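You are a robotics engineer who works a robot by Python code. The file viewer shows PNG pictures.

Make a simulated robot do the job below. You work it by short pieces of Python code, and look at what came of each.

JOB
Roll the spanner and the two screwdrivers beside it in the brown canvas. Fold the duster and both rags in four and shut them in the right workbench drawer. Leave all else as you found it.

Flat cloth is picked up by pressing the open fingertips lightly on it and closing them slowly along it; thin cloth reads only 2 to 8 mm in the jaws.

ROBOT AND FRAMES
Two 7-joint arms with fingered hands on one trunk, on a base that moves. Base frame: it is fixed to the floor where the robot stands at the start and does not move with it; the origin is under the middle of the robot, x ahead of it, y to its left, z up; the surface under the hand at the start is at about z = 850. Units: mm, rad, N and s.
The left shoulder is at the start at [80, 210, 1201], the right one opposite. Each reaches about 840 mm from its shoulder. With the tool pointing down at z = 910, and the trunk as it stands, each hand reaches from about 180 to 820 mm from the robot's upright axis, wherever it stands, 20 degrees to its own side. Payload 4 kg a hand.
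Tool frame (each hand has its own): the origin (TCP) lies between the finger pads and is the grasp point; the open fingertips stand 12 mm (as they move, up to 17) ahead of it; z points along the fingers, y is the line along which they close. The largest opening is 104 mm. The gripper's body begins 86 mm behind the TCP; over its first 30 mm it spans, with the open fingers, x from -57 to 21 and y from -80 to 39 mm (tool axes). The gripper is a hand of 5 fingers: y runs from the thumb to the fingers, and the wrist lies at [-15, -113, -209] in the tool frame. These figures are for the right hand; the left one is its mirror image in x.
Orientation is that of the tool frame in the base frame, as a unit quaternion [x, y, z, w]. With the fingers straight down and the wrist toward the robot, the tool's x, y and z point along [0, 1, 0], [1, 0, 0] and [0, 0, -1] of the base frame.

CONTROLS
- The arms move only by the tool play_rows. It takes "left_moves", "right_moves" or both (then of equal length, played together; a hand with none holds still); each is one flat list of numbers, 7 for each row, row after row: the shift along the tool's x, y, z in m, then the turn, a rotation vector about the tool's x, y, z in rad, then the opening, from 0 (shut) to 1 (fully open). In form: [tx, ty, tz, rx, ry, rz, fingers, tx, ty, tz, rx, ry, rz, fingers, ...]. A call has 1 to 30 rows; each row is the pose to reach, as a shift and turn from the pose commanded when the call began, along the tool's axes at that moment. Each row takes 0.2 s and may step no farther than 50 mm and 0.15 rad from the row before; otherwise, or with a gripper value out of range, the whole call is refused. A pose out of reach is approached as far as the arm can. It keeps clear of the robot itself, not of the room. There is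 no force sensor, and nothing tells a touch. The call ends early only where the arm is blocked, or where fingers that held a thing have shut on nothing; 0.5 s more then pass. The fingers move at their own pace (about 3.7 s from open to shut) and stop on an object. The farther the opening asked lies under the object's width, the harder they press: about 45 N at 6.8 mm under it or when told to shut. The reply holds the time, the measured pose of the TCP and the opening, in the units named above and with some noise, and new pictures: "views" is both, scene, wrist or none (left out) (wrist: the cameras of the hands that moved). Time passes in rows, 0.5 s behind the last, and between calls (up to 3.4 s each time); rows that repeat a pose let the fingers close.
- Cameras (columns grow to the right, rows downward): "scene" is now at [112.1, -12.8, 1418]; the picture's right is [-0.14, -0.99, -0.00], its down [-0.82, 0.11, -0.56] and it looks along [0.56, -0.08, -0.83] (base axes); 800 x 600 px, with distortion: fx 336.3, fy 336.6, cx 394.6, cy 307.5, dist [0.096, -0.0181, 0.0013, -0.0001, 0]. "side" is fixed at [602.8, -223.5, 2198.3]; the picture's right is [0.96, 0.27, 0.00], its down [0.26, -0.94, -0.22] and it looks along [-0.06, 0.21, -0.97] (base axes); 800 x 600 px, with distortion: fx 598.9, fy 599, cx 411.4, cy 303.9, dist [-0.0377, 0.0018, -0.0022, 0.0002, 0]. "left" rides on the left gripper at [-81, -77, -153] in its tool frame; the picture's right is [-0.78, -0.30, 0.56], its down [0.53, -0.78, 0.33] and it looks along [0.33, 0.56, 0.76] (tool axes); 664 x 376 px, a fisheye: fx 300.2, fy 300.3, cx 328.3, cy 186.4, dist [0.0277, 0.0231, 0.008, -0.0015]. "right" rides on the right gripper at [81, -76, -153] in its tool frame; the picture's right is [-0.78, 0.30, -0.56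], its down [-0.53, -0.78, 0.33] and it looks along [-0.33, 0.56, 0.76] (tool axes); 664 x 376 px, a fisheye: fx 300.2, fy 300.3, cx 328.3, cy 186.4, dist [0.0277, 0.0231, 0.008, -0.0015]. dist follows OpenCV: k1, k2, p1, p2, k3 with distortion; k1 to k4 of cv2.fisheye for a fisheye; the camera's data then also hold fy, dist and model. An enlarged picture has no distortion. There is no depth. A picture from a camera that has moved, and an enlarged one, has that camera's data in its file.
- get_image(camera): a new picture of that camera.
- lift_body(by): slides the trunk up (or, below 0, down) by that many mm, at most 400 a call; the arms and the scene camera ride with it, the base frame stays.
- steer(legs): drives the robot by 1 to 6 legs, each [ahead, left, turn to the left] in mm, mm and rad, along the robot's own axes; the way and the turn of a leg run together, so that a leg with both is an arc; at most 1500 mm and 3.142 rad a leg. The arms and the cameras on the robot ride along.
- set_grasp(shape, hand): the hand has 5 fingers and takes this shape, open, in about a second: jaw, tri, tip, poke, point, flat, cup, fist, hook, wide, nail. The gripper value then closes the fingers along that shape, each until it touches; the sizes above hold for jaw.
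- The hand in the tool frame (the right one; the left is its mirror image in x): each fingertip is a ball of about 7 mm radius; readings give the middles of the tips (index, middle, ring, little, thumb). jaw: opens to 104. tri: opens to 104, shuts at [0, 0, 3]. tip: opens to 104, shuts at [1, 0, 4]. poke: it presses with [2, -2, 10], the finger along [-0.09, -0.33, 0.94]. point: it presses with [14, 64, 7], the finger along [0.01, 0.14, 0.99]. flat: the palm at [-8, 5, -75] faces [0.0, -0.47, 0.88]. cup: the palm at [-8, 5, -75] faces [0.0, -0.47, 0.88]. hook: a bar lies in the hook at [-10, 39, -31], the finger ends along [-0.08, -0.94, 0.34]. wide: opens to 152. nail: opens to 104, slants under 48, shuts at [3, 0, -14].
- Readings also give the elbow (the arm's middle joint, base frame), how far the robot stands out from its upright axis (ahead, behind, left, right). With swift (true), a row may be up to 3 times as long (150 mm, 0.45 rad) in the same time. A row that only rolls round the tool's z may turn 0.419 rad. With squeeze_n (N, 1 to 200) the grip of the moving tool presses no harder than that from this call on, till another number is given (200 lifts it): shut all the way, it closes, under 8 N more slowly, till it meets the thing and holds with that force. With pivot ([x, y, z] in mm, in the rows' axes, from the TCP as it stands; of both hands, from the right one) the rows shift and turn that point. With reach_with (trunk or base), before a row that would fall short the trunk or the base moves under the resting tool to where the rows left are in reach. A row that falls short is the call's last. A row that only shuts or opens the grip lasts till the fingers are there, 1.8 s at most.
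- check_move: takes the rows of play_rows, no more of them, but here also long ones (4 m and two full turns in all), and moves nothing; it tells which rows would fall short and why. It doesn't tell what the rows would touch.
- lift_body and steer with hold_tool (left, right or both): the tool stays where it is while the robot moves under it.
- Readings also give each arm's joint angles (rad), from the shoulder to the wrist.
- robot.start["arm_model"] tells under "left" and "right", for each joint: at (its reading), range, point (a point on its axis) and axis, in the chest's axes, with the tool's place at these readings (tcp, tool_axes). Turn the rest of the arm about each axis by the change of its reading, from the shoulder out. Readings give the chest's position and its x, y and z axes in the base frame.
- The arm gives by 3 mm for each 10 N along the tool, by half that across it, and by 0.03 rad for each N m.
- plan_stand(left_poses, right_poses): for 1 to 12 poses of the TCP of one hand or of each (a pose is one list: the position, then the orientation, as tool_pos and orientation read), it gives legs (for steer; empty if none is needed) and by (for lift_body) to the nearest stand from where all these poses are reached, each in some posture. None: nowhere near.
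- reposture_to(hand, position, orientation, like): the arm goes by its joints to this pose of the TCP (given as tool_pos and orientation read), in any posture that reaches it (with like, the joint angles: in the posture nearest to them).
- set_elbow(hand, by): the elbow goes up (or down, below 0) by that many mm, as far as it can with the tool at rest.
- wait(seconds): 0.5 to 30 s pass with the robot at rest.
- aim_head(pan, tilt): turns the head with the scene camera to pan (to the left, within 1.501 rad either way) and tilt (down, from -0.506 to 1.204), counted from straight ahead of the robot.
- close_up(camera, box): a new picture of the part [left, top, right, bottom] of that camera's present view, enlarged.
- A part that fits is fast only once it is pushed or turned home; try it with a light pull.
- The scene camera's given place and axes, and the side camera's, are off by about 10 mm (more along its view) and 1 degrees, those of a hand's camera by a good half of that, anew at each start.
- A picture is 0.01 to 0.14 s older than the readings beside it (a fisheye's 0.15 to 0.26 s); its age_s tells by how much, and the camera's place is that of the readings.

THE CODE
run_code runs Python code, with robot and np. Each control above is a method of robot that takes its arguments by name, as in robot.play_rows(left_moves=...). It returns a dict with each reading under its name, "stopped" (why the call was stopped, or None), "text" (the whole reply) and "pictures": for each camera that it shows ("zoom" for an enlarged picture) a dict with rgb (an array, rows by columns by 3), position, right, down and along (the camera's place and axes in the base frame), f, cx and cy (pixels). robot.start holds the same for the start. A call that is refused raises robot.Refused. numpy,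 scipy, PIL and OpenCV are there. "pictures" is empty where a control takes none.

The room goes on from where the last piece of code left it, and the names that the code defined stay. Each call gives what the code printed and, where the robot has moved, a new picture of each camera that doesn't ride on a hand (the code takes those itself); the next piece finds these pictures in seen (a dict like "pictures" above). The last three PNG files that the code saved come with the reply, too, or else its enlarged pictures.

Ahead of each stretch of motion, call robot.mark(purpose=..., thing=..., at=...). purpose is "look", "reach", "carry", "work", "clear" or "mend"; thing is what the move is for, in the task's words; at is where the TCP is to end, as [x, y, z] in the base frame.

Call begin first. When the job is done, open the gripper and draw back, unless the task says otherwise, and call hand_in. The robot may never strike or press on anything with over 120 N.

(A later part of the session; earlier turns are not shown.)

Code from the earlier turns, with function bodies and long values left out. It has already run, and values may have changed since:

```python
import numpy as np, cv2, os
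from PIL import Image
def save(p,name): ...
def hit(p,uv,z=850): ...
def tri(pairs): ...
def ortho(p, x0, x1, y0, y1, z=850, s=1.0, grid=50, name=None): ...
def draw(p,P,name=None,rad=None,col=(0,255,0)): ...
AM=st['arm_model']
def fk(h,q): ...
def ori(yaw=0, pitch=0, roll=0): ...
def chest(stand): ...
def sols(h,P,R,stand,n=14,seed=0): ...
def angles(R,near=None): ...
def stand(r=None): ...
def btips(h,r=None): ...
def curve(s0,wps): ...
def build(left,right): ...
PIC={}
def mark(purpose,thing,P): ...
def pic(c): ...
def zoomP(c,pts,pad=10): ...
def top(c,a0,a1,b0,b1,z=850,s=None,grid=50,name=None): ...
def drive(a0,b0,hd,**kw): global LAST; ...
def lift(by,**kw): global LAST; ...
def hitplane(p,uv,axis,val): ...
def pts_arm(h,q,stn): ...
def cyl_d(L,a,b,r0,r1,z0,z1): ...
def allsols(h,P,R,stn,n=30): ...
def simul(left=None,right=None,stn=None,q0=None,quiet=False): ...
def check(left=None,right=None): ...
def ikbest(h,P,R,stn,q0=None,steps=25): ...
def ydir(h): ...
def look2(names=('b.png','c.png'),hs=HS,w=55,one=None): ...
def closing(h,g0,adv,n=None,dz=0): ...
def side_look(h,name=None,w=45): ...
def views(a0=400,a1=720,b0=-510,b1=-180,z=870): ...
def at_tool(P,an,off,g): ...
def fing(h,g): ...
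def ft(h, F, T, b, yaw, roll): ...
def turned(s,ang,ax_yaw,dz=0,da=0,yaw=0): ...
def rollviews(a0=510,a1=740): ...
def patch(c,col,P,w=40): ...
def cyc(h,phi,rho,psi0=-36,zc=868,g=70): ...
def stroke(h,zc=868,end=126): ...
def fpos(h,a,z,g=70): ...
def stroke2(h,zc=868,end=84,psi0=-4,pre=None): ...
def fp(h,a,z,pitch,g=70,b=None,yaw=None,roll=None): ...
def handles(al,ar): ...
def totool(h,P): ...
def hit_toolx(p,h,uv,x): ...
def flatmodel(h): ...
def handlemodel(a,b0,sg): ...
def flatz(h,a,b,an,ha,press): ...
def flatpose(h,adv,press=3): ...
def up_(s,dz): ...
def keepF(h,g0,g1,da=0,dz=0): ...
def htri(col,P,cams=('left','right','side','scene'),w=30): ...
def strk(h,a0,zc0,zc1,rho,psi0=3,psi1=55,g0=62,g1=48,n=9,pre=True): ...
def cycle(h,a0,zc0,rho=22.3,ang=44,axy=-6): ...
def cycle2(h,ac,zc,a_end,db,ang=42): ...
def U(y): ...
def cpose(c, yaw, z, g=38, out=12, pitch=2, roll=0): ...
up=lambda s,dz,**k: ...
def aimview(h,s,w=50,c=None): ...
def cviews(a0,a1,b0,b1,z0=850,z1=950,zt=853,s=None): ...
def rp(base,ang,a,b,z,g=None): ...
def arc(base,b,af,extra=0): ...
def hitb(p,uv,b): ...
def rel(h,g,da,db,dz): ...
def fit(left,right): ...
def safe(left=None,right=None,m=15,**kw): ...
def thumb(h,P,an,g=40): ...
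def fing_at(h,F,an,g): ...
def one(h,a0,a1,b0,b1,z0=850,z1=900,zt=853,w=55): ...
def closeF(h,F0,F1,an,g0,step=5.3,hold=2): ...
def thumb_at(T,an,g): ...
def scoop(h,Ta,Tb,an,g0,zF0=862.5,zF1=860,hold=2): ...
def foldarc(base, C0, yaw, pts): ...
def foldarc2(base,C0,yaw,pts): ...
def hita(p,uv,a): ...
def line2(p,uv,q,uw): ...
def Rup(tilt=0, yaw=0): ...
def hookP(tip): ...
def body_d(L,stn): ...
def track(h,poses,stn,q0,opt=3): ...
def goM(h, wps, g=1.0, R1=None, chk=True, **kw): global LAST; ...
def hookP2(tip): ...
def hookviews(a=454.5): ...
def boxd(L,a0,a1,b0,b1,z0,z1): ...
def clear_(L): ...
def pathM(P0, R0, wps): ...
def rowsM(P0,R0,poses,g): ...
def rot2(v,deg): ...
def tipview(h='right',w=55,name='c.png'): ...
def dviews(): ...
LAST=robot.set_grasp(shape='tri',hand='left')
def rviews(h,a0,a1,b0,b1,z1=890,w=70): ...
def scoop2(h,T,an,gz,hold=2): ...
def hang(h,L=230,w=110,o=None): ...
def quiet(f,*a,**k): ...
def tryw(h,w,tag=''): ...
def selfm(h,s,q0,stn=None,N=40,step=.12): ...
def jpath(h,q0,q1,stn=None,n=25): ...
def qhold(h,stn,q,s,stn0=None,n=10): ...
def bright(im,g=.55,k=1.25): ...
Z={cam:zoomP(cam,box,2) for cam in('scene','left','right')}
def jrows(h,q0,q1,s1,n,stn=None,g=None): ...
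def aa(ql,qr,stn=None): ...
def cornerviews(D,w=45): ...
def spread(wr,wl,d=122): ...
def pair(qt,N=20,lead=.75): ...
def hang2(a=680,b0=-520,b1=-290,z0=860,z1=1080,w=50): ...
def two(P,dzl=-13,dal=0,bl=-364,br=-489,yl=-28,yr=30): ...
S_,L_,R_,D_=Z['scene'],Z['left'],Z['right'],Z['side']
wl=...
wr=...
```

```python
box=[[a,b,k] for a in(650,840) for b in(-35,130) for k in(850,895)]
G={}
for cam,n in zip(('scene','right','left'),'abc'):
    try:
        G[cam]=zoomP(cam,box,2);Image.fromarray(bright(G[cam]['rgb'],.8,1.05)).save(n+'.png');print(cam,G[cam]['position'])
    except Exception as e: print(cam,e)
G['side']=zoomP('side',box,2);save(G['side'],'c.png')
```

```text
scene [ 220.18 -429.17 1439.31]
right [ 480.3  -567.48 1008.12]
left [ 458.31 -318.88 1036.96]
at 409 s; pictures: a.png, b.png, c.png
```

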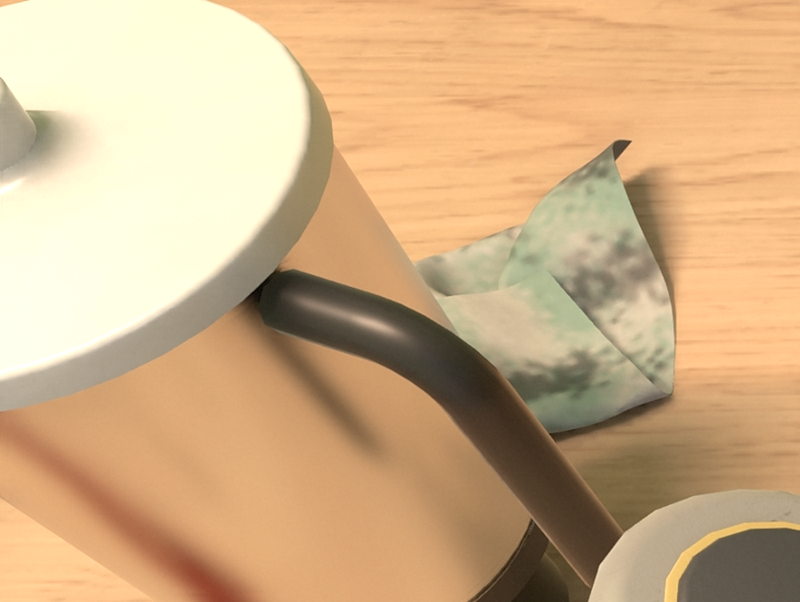

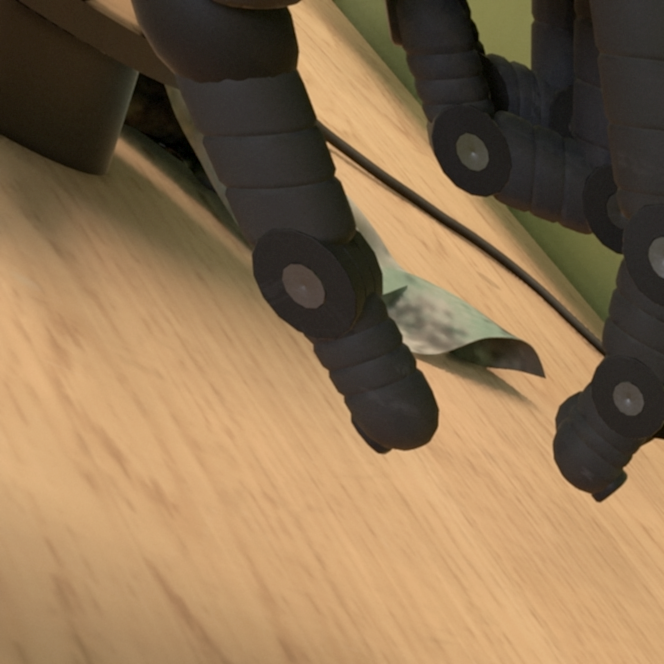

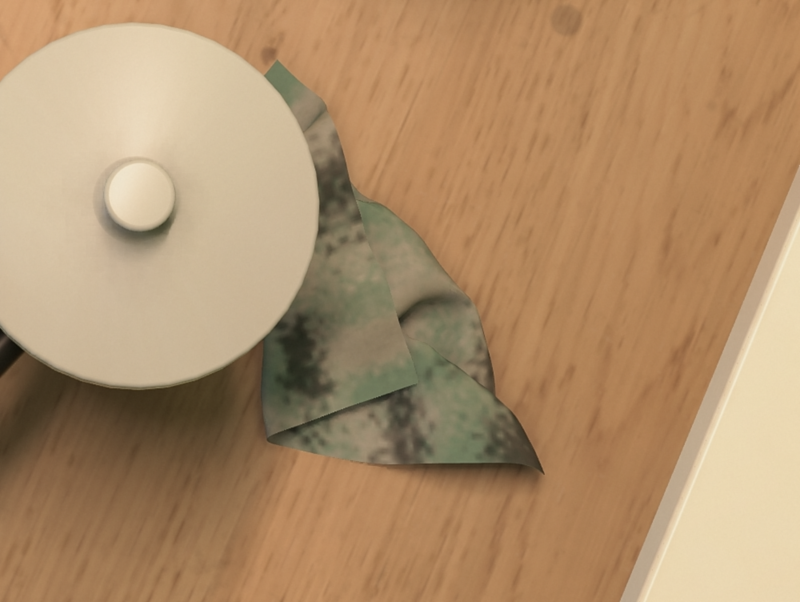

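```python
print('C',tri([(G['scene'],(631,141)),(G['right'],(545,377)),(G['side'],(543,473))]))
print('arch',tri([(G['scene'],(613,146)),(G['right'],(515,340)),(G['side'],(522,464))]))
print('edge',tri([(G['scene'],(640,240)),(G['right'],(447,353))]))
print('A',tri([(G['scene'],(547,269)),(G['side'],(416,384))]),'fold',tri([(G['scene'],(673,394)),(G['side'],(268,441))]))
print(np.round(AM['right']['at'],2))
qL=np.array(LAST['left_joint angles']);st=stand()
for P,an in (([400,-20,1020],(0,35,0)),([400,0,1000],(20,30,0)),([380,20,1000],(30,35,0)),([420,-40,1030],(-15,45,0))):
    r=[x for x in sols('left',P,ori(*an),st,n=30) if x[1][1]>0]
    print(P,an,[(x[0],x[1].tolist(),x[2].tolist()) for x in r[:3]])
```

```text
C (array([824.9,   9.9, 862.8]), [0.8, 0.7, 0.3])
arch (array([811.8,   9.9, 871. ]), [1.8, 4.7, 3.2])
edge (array([779.9,  -1.2, 855.8]), [3.0, 3.0])
A (array([764.6,  21.6, 863.1]), [0.2, 0.2]) fold (array([720.5, -24.1, 849.6]), [0.5, 0.5])
[ 1.19  0.89 -0.92  1.97  0.81 -1.69  0.23]
[400, -20, 1020] (0, 35, 0) [(0.27, [1.05, 0.01, 0.49, 2.2, 1.3, -1.74, -0.96], [183.0, -235.0, 932.0]), (0.26, [0.98, 0.01, 0.57, 2.2, 1.3, -1.74, -0.96], [184.0, -235.0, 932.0]), (0.16, [0.08, 0.12, 1.52, 2.2, 1.23, -1.85, -0.99], [219.0, -234.0, 935.0])]
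[400, 0, 1000] (20, 30, 0) [(0.22, [-0.74, 0.3, 2.3, 2.35, 0.87, -1.62, -0.99], [246.0, -296.0, 950.0]), (0.22, [-0.76, 0.29, 2.31, 2.35, 0.87, -1.62, -0.98], [244.0, -296.0, 949.0]), (0.22, [-0.52, 0.4, 2.14, 2.35, 0.81, -1.71, -1.07], [283.0, -295.0, 960.0])]
[380, 20, 1000] (30, 35, 0) [(0.2, [-0.55, 0.54, 2.35, 2.36, 0.85, -1.62, -1.2], [315.0, -316.0, 982.0]), (0.19, [-0.59, 0.52, 2.37, 2.36, 0.86, -1.6, -1.18], [308.0, -318.0, 979.0]), (0.15, [-0.2, 0.79, 2.21, 2.36, 0.67, -1.85, -1.45], [397.0, -276.0, 1031.0])]
[420, -40, 1030] (-15, 45, 0) [(0.18, [0.99, 0.08, 0.52, 2.02, 1.51, -1.83, -1.07], [194.0, -217.0, 932.0]), (0.12, [0.55, 0.12, 0.99, 2.02, 1.47, -1.89, -1.08], [213.0, -218.0, 934.0]), (0.08, [0.43, 0.15, 1.14, 2.02, 1.45, -1.93, -1.08], [224.0, -218.0, 935.0])]
at 409 s; pictures: none, as the robot has not moved
```

```python
def fkb(h,q,stn=None):
    stn=stn or stand();c,Rc=chest(stn);p,R,pts,_=fk(h,np.array(q,float));return np.r_[Rc@p+c-[stn[0],stn[1],0],angles(Rc@R)].round(),(Rc@pts[3]+c-[stn[0],stn[1],0]).round()
for q in ([0.73,0.59,-1.14,1.84,0.44,-0.67,0.15],[1.44,0.23,-2.27,1.82,1.64,1.28,-0.22]):
    print('R',fkb('right',q));print('L same',fkb('left',q));print('L flip',fkb('left',np.array(q)*[-1,1,-1,1,-1,1,-1]))
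print(fkb('left',AM['left']['at']),fkb('right',AM['right']['at']))
```

```text
R (array([ 575.,  -39., 1046.,   30.,   41.,    0.]), array([ 186., -329.,  980.]))
L same (array([ 575.,   43., 1046.,  -30.,   42.,   -0.]), array([185., 332., 979.]))
L flip (array([ 589.,  355., 1046.,   30.,   42.,    0.]), array([185.,  91., 979.]))
R (array([ 491., -126., 1033.,  -78.,   12.,   91.]), array([  74., -291.,  944.]))
L same (array([ 491.,  129., 1033.,   78.,   12.,  -91.]), array([ 73., 294., 943.]))
L flip (array([ 492.,  288., 1004.,  -78.,   12.,   91.]), array([ 74., 129., 943.]))
(array([ 421.,   55., 1017.,    0.,    0.,   -0.]), array([ 107.,   12., 1010.])) (array([ 460., -326., 1037.,   -0.,    0.,    0.]), array([ 148., -423., 1034.]))
at 409 s; pictures: none, as the robot has not moved
```

```python
for P,an in (([470,-130,1080],(-45,50,0)),([450,-100,1060],(-60,45,0)),([500,-150,1150],(-40,65,0)),([430,-60,1000],(-70,35,0)),([480,-120,1020],(-70,40,0))):
    w=[(5,[560,-230,1030,(an[0]-28)/2,(an[1]+28)/2,0,22]),(6,P+list(an)+[22])]
    tryw('left',w,(P,an))
    r=[x for x in sols('left',P,ori(*an),st,n=20) if x[1][1]>0 and x[1][0]>0]
    print('     outside:',[(x[0],x[1].tolist(),x[2].tolist()) for x in r[:1]])
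```

```text
([470, -130, 1080], (-45, 50, 0)) True 93 left err 0.0 margin 0.05 {'jar': 97, 'bench': 100, 'roll': 93, 'dfront': 93} q [ 0.75  0.29  0.41  1.91  1.64 -1.96 -0.93] elb [ 238. -176.  940.] 
     outside: [(0.1, [0.93, 0.28, 0.19, 1.91, 1.68, -1.9, -0.94], [223.0, -169.0, 939.0])]
([450, -100, 1060], (-60, 45, 0)) True 87 left err 0.0 margin 0.05 {'jar': 87, 'bench': 96, 'roll': 91, 'dfront': 97} q [ 1.46  0.51 -0.49  1.65  1.9  -1.96 -1.06] elb [187. -86. 962.] 
     outside: [(0.06, [1.49, 0.52, -0.53, 1.65, 1.91, -1.94, -1.07], [183.0, -84.0, 963.0])]
([500, -150, 1150], (-40, 65, 0)) True 78 left err 0.0 margin 0.05 {'jar': 96, 'bench': 86, 'roll': 78, 'dfront': 112} q [ 0.02  0.49  1.21  2.    1.56 -1.96 -0.85] elb [ 318. -233.  965.] 
     outside: [(0.43, [0.88, 0.23, 0.15, 2.0, 1.8, -1.58, -0.89], [216.0, -181.0, 936.0])]
([430, -60, 1000], (-70, 35, 0)) True 67 left err 0.0 margin 0.05 {'jar': 67, 'bench': 91, 'roll': 89, 'dfront': 102} q [ 1.69  0.76 -0.97  1.42  1.97 -1.96 -1.38] elb [ 142.  -22. 1007.] 
     outside: [(0.06, [1.7, 0.77, -1.0, 1.42, 1.99, -1.94, -1.39], [139.0, -19.0, 1010.0])]
([480, -120, 1020], (-70, 40, 0)) True 68 left err 0.0 margin 0.05 {'jar': 68, 'bench': 92, 'roll': 89, 'dfront': 103} q [ 1.34  0.57 -0.61  1.51  1.82 -1.96 -1.22] elb [205. -69. 972.] 
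     outside: [(0.07, [1.38, 0.59, -0.66, 1.51, 1.85, -1.93, -1.23], [200.0, -64.0, 974.0])]
at 409 s; pictures: scene, side
```

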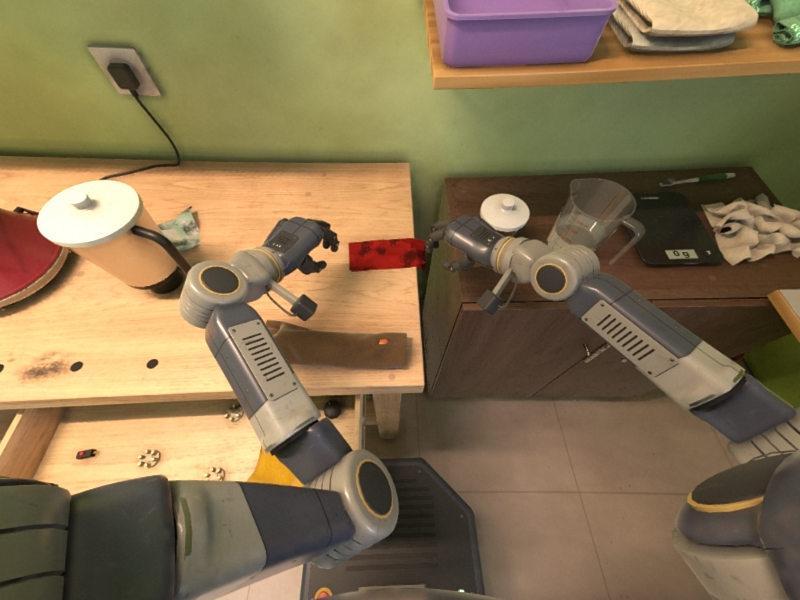

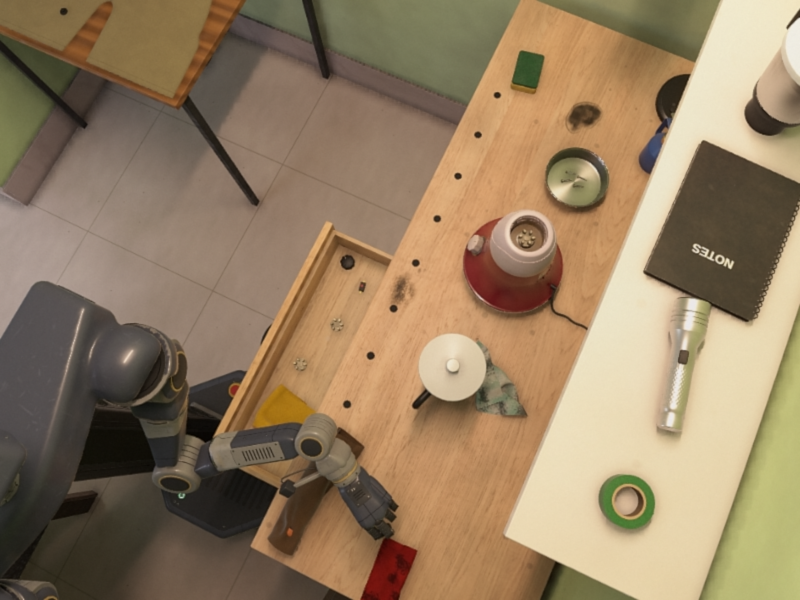

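```python
an=(70,33,0);Ta=685
wl=[(6,[550,-230,1030,-42,42,0,22]),(5,[470,-150,1070,-52,52,0,22]),(3,[435,-120,1080,-55,55,0,22])]
wr=[(6,thumb_at([Ta-12,-560,845],(64,31,0),62)),(5,thumb_at([Ta,-535,813],an,74.2)),(3,thumb_at([Ta,-502,815.5],an,74.2))]
mark('reach','red rag',scoop('right',Ta,-499,an,74.2)[-1])
safe(wl,wr,m=15)
print(btips('right').round(1))
def eviews(a0=630,a1=750,b0=-560,b1=-330):
    z=zoomP('scene',[[a,b,k] for a in(a0,a1) for b in(b0,b1) for k in(820,890)],2);PIC['sz']=z;Image.fromarray(bright(z['rgb'],.75,1.08)).save('b.png')
    T=btips('right');c=T[[0,1,4]].mean(0);z=zoomP('right',[c+[i,j,k] for i in(-55,55) for j in(-55,55) for k in(-20,15)],5);PIC['rightz']=z
    Image.fromarray(bright(z['rgb'],.6,1.15)).save('c.png')
eviews()
```

```text
left err 0.0 margin 0.05 {'jar': 95, 'bench': 102, 'roll': 90, 'dfront': 91} q [ 1.38  0.33 -0.27  1.77  1.94 -1.96 -0.99] elb [ 191. -139.  942.]
right err 0.0 margin 0.66 {'cup': 18, 'jug': 82, 'cab': 53, 'bench': 31, 'roll': 102, 'dside': 102} q [ 0.52  0.85 -1.26  0.8   2.2  -0.89 -1.68] elb [ 364. -764. 1031.]
arm-arm 176
14 rows in reach
["left joints allow a turn about the tool's z of: [2.094, -4.189]", "right joints allow a turn about the tool's z of: [0.698, -0.698]"]
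t 412.6 stopped None stand [ 104.1 -427.5    0.1 1232.8]
  left cmd [ 435. -120. 1080.  -55.   55.    0.   22.] meas [ 435.1 -119.4 1079.7  -54.6   54.9   -0.1   22.1] elb [ 205. -147.  942.] q [ 1.23  0.32 -0.07  1.77  1.91 -2.01 -0.97]
  right cmd [ 697.3 -468.2  842.    70.    33.     0.    74.2] meas [ 698.3 -466.1  843.    70.1   32.8   -0.4   74. ] elb [ 364. -765. 1030.] q [ 0.52  0.85 -1.26  0.82  2.19 -0.88 -1.66]
[[ 703.9 -425.8  862.6]
 [ 719.8 -433.1  863.4]
 [ 709.6 -507.9  885.3]
 [ 718.2 -516.8  890.6]
 [ 686.2 -500.4  815.8]]
at 413 s; pictures: scene, side, b.png, c.png
```

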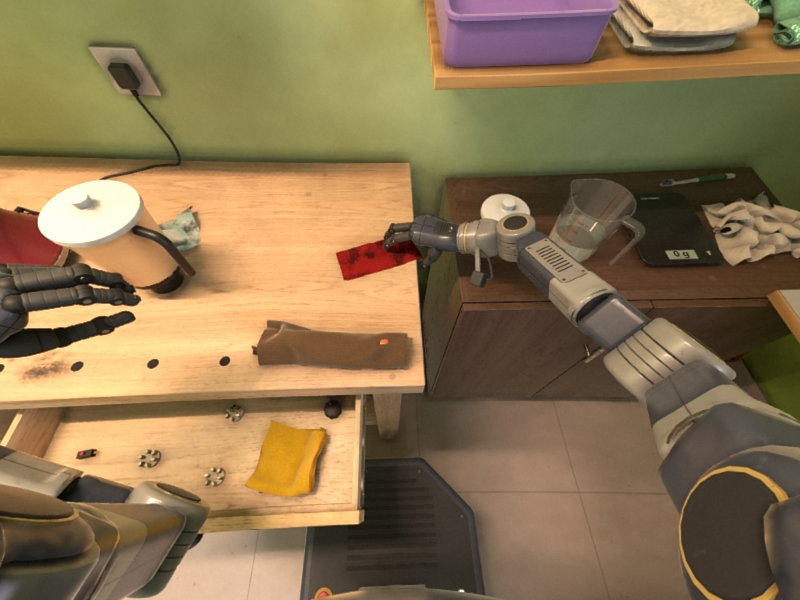

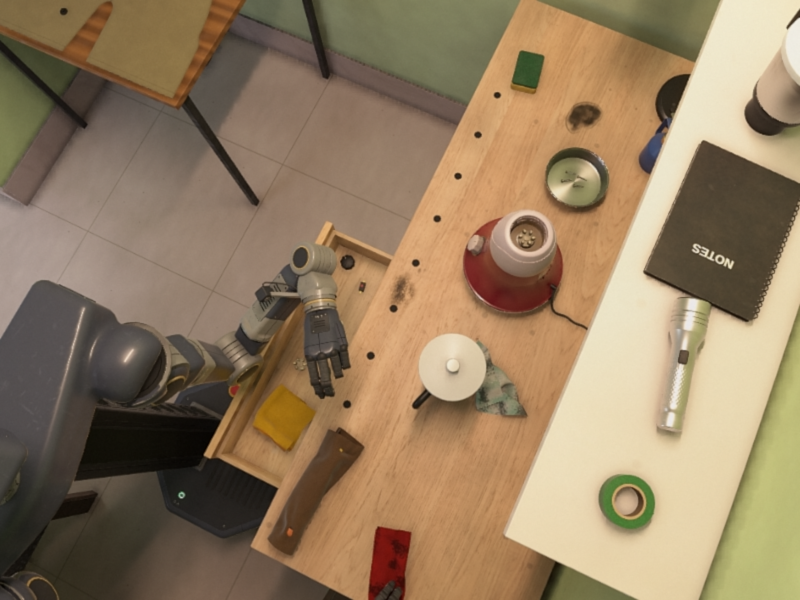

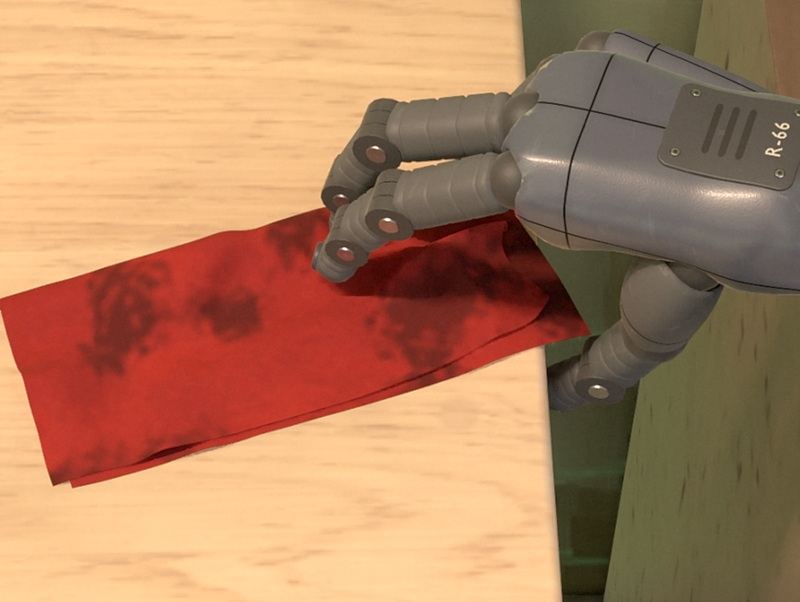

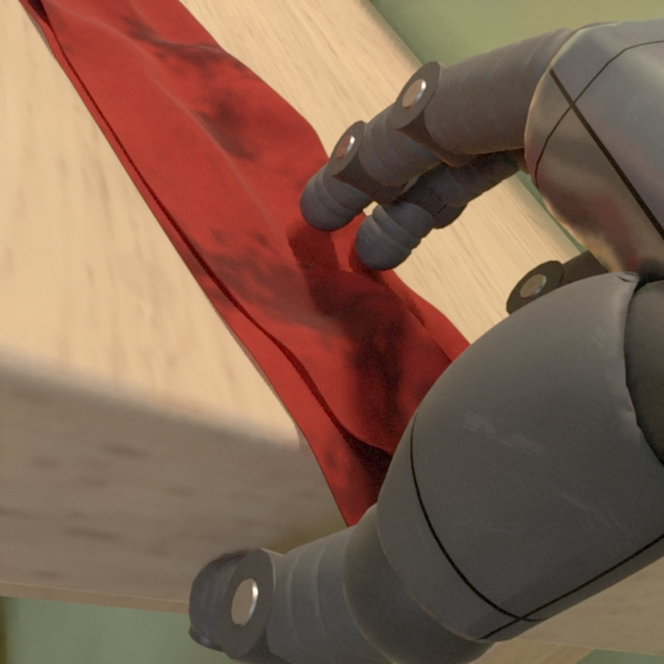

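```python
z=zoomP('scene',[[a,b,k] for a in(600,760) for b in(-540,-300) for k in(830,880)],2);ortho(z,600,760,-540,-300,z=853,s=4,grid=20,name='a.png')
top('side',600,760,-460,-300,z=853,s=4,grid=20,name='b.png')
zc=zoomP('scene',[[a,b,k] for a in(700,830) for b in(-760,-620) for k in(793,920)],2);draw(zc,[[766,-688,912]],'c.png')
```

```text
at 413 s; pictures: a.png, b.png, c.png
```

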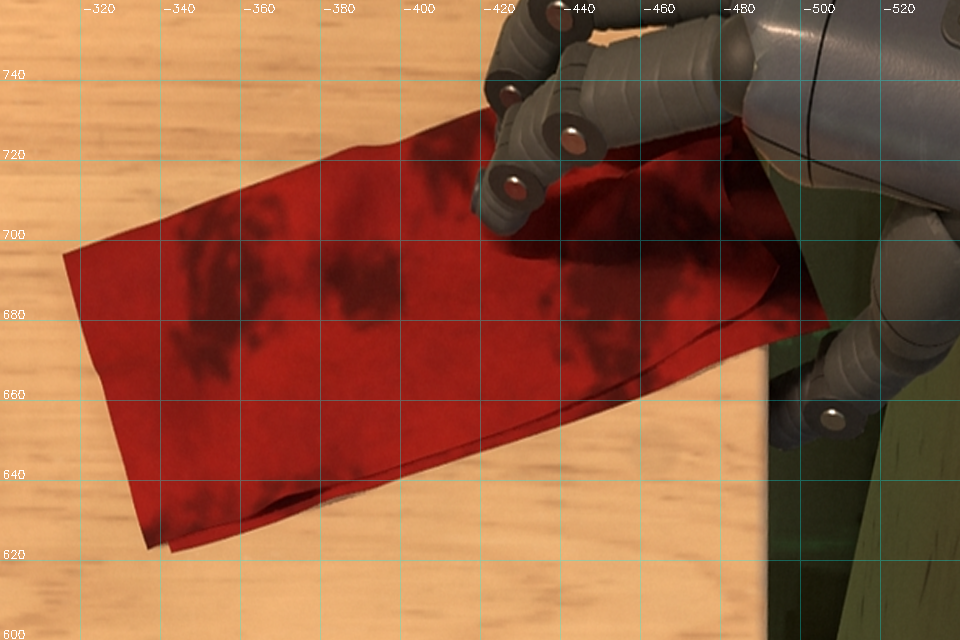

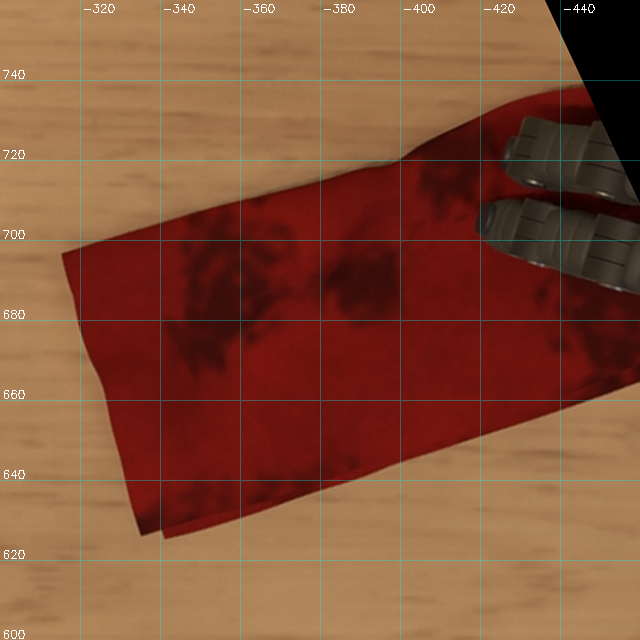

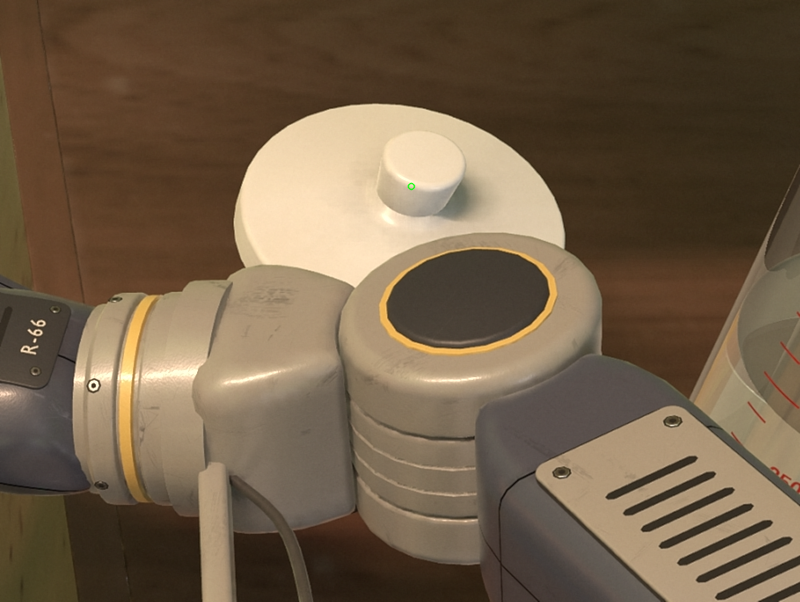

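```python
mark('mend','red rag',fing_at('right',[696,-452,856.5],(57,33,0),58))
w=[(2,fing_at('right',[711,-431,856.5],an,74)),(5,fing_at('right',[696,-453,856.5],(57,33,0),56))]
safe(right=w,m=12)
print(btips('right').round(1))
eviews();ortho(PIC['sz'],620,770,-550,-330,z=853,s=4,grid=20,name='a.png')
```

```text
left err 0 margin -0.0 {'dfront': 94} q [ 1.23  0.32 -0.07  1.77  1.91 -2.01 -0.97] elb [ 206. -145.  942.]
right err 0.0 margin 0.66 {'cup': 34, 'jug': 116, 'cab': 76, 'bench': 25, 'roll': 74, 'dside': 97} q [ 0.78  0.72 -1.43  1.14  2.02 -0.58 -1.45] elb [ 308. -789. 1007.]
arm-arm 309
7 rows in reach
["right joints allow a turn about the tool's z of: [0.349, -2.094]"]
t 414.5 stopped None stand [ 103.6 -427.8    0.1 1232.8]
  left cmd [ 435. -120. 1080.  -55.   55.    0.   22.] meas [ 435.  -119.6 1080.4  -54.5   54.9   -0.2   22.1] elb [ 205. -146.  942.] q [ 1.23  0.32 -0.07  1.77  1.91 -2.01 -0.97]
  right cmd [ 676.7 -478.2  840.5   57.    33.     0.    56. ] meas [ 677.8 -476.8  842.6   57.2   33.2   -0.4   51.3] elb [ 309. -792. 1008.] q [ 0.78  0.74 -1.44  1.16  2.02 -0.57 -1.45]
[[ 685.9 -446.8  856.5]
 [ 701.8 -456.5  857.4]
 [ 677.  -522.4  892.4]
 [ 684.7 -533.1  895.7]
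 [ 666.5 -498.6  822.6]]
at 414 s; pictures: scene, side, b.png, c.png, a.png
```

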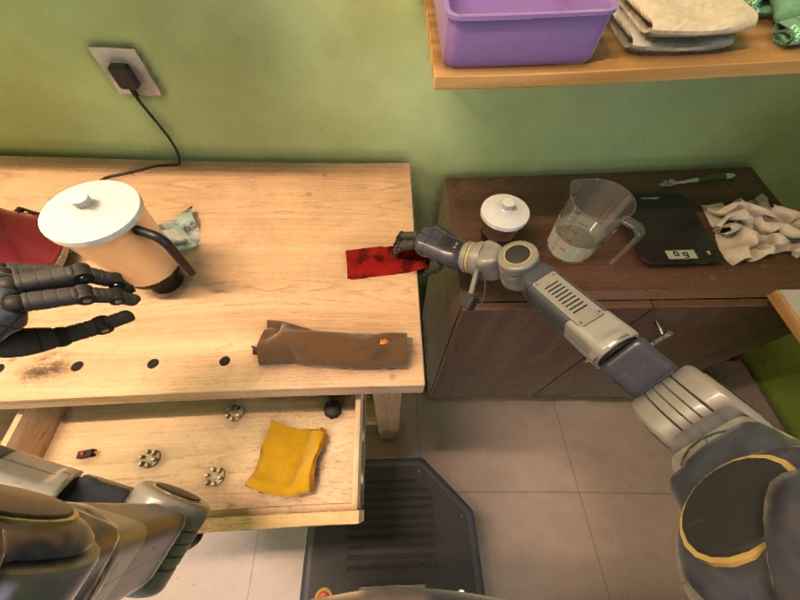

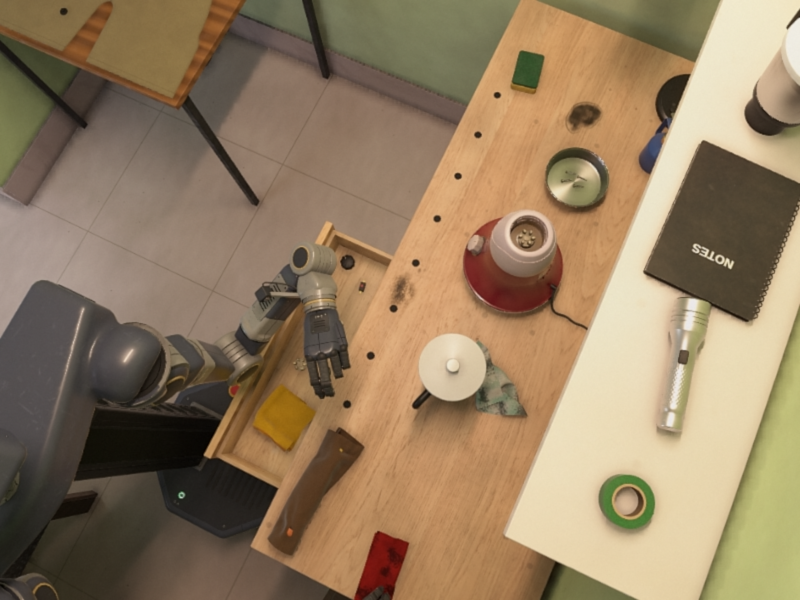

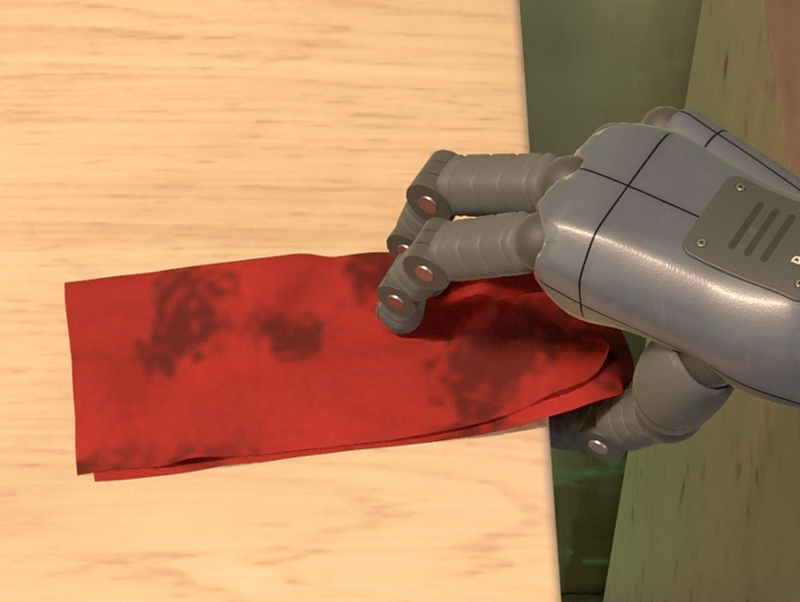

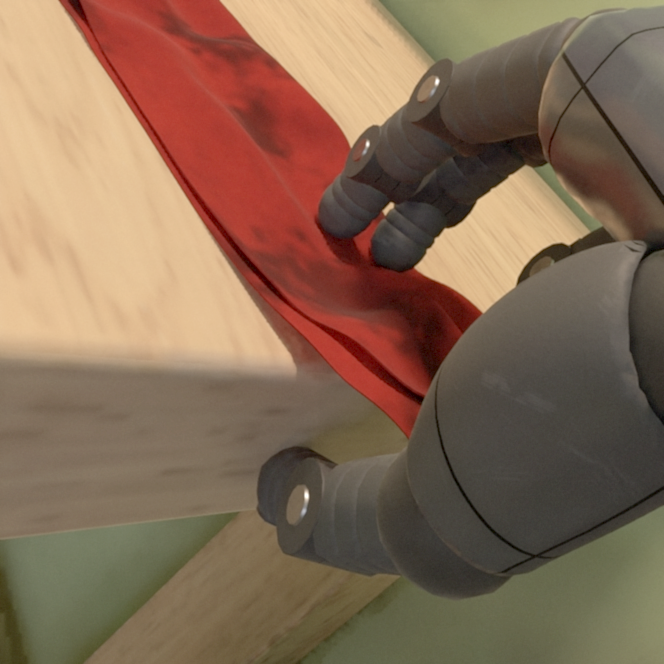

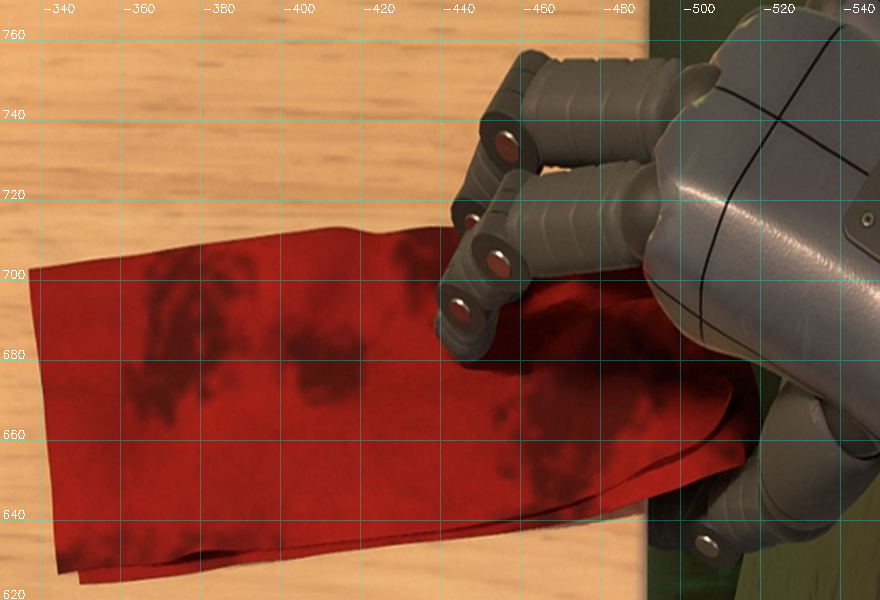

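```python
an=(70,33,0);Ta=675
sc=scoop('right',Ta,-500.5,an,51,zF0=866,zF1=861)
pre=np.array([thumb_at([668,-500,826],(60,33,0),54),thumb_at([672,-500.5,829],(66,33,0),52)])
mark('reach','red rag',sc[-1])
safe(right=np.vstack([pre,sc]),m=12,squeeze_n=8)
print(btips('right').round(1),LAST['right_fingertips'])
eviews()
```

```text
left err 0 margin 0.0 {'dfront': 94} q [ 1.23  0.32 -0.07  1.77  1.91 -2.01 -0.97] elb [ 206. -145.  942.]
right err 0.0 margin 0.7 {'cup': 45, 'jug': 109, 'cab': 78, 'bench': 37, 'roll': 82, 'dside': 112} q [ 0.69  0.84 -1.33  0.96  2.15 -0.91 -1.6 ] elb [ 340. -791. 1030.]
arm-arm 310
14 rows in reach
["right joints allow a turn about the tool's z of: [0.524, -1.571]"]
t 419.1 stopped None stand [ 103.7 -427.3    0.1 1232.8]
  left cmd [ 435. -120. 1080.  -55.   55.    0.   22.] meas [ 434.9 -119.2 1080.2  -54.4   55.    -0.2   22.1] elb [ 205. -146.  942.] q [ 1.23  0.32 -0.07  1.77  1.91 -2.01 -0.97]
  right cmd [ 677.2 -494.3  859.1   70.    33.     0.     0. ] meas [ 677.9 -492.2  861.1   70.    32.9   -0.2    0. ] elb [ 338. -791. 1027.] q [ 0.68  0.83 -1.31  0.98  2.12 -0.9  -1.58]
[[ 670.3 -487.4  858.9]
 [ 686.7 -491.8  860.2]
 [ 688.1 -536.4  909. ]
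 [ 697.4 -545.2  913.9]
 [ 676.3 -500.2  852.6]] [[8.8, 0.4, 2.9], [-8.1, 2.4, 2.6], [-24.9, -5.9, -60.8], [-36.7, -7.5, -67.6], [-1.3, -11.4, 2.8]]
at 419 s; pictures: scene, side, b.png, c.png
```

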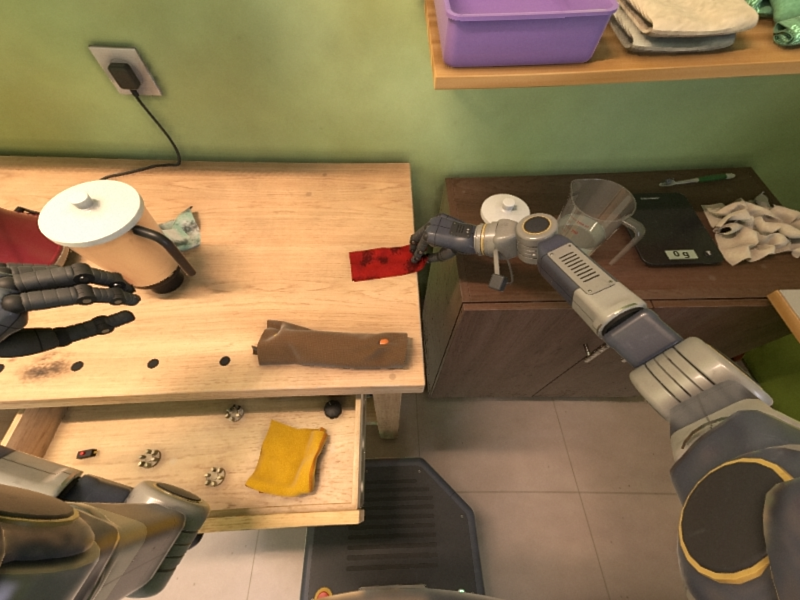

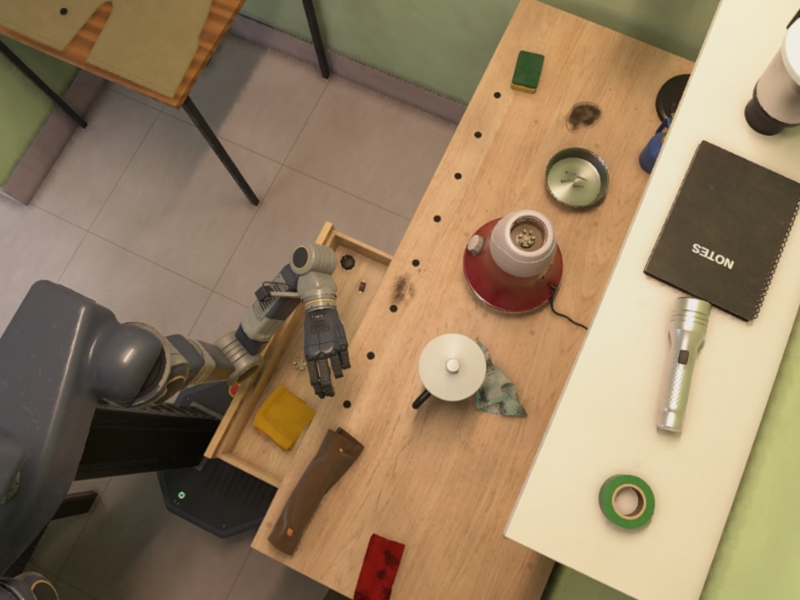

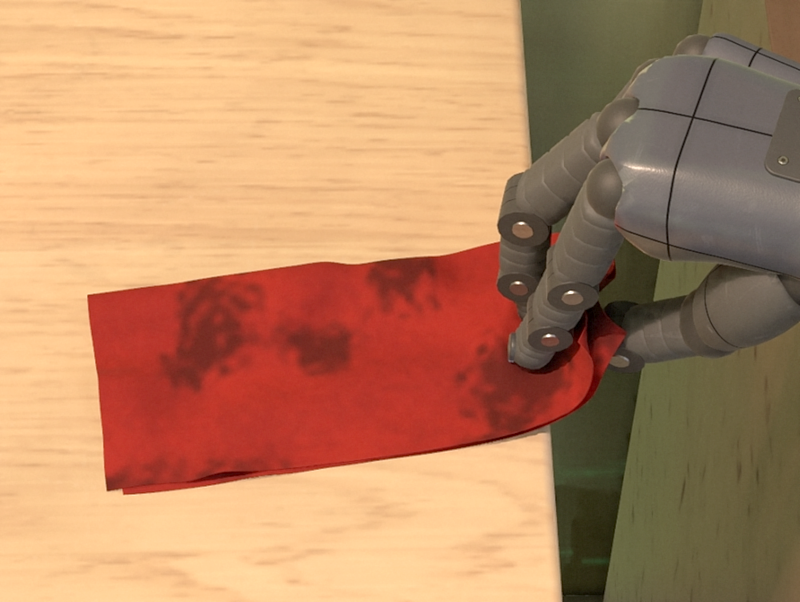

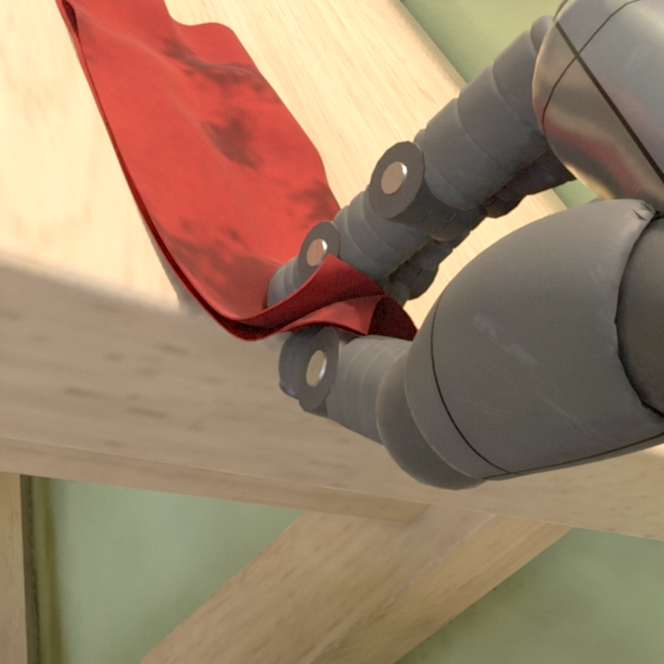

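```python
mark('carry','red rag',[308,-205,722])
safe(right=[(4,[674,-462,935,70,28,0,0]),(5,[620,-450,1058,70,25,0,0])],m=15)
drive(70,-310,0)
w=[(5,[440,-320,1062,74,25,0,0]),(5,[318,-270,985,78,20,0,0]),(4,[308,-262,880,78,15,0,0])]
safe(right=w,m=12)
def dv(b0=-370,b1=-100,z1=880):
    z=zoomP('scene',[[a,b,k] for a in(220,400) for b in(b0,b1) for k in(690,z1)],2);save(z,'b.png');PIC['sz']=z
    T=btips('right');c=T[[0,1,4]].mean(0);z=zoomP('right',[[a,b,k] for a in(c[0]-70,c[0]+70) for b in(c[1]-80,c[1]+80) for k in(695,c[2]+15)],5);PIC['rightz']=z
    Image.fromarray(bright(z['rgb'],.7,1.1)).save('c.png')
    PIC['sidez']=top('side',200,400,b0,b1,z=705,grid=20,name='a.png')
dv()
```

```text
left err 0 margin 0.0 {'dfront': 94} q [ 1.23  0.32 -0.07  1.77  1.91 -2.01 -0.97] elb [ 206. -145.  942.]
right err 0.0 margin 0.76 {'cup': 56, 'cab': 93, 'bench': 64} q [ 0.8   1.33 -1.46  1.6   1.92 -0.74 -0.68] elb [ 371. -857. 1159.]
arm-arm 309
9 rows in reach
["right joints allow a turn about the tool's z of: [0.175, -2.618]"]
t 421.4 stopped None stand [ 103.9 -427.5    0.1 1232.7]
  left cmd [ 435. -120. 1080.  -55.   55.    0.   22.] meas [ 435.2 -119.3 1080.1  -54.6   55.1   -0.1   22.1] elb [ 205. -146.  942.] q [ 1.23  0.32 -0.07  1.77  1.91 -2.01 -0.97]
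  right cmd [ 620. -450. 1058.   70.   25.    0.    0.] meas [ 621.2 -447.8 1059.6   69.7   24.9   -0.1    0. ] elb [ 373. -861. 1170.] q [ 0.79  1.37 -1.48  1.61  1.95 -0.71 -0.67]
t 423.3 stopped None stand [  70.1 -309.8    0.1 1232.8]
  left cmd [ 400.9   -1.  1080.2  -54.4   55.    -0.2   22. ] meas [ 400.9   -1.  1080.2  -54.4   55.    -0.2   22.1] elb [172. -29. 942.] q [ 1.23  0.32 -0.07  1.77  1.91 -2.01 -0.97]
  right cmd [ 587.3 -329.4 1059.3   70.    24.9   -0.1    0. ] meas [ 587.3 -329.4 1059.3   70.    24.9   -0.1    0. ] elb [ 340. -742. 1170.] q [ 0.79  1.36 -1.48  1.61  1.95 -0.71 -0.67]
 1170.0]
trunk travel left (down, up): [-608.0, 232.0]
robot x, y, heading: [18.1, -320.1, -0.153]
stands out: [570.0, 270.0, 570.0, 500.0]
chest position: [21.4, -316.9, 1232.8]
chest axes: [[0.9882, -0.1532, -0.002], [0.1532, 0.9882, -0.0005], [0.0021, 0.0002, 1.0]]
head pan, tilt: [-0.002, 1.051]
left err 0 margin 0.0 {'dfront': 96} q [ 1.23  0.32 -0.07  1.77  1.91 -2.01 -0.97] elb [172. -27. 942.]
right err 0.0 margin 0.18 {'bench': 88, 'roll': 78, 'dfront': 96, 'dside': 106} q [ 0.92  0.94 -2.26  2.16  0.44 -0.59  0.3 ] elb [ 287. -726. 1066.]
arm-arm 178
14 rows in reach
["right joints allow a turn about the tool's z of: [2.443, -2.269]"]
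t 426.7 stopped None stand [  69.5 -310.     0.1 1233.1]
  left cmd [ 400.9   -1.  1080.2  -54.4   55.    -0.2   22. ] meas [ 401.    -1.4 1080.2  -54.5   54.9   -0.2   22.1] elb [172. -29. 942.] q [ 1.23  0.32 -0.07  1.77  1.91 -2.01 -0.97]
  right cmd [ 308. -262.  880.   78.   15.    0.    0.] meas [ 307.5 -262.1  880.    78.2   15.     0.     0. ] elb [ 283. -726. 1060.] q [ 0.93  0.92 -2.26  2.16  0.45 -0.6   0.27]
at 427 s; pictures: scene, side, b.png, c.png, a.png
```

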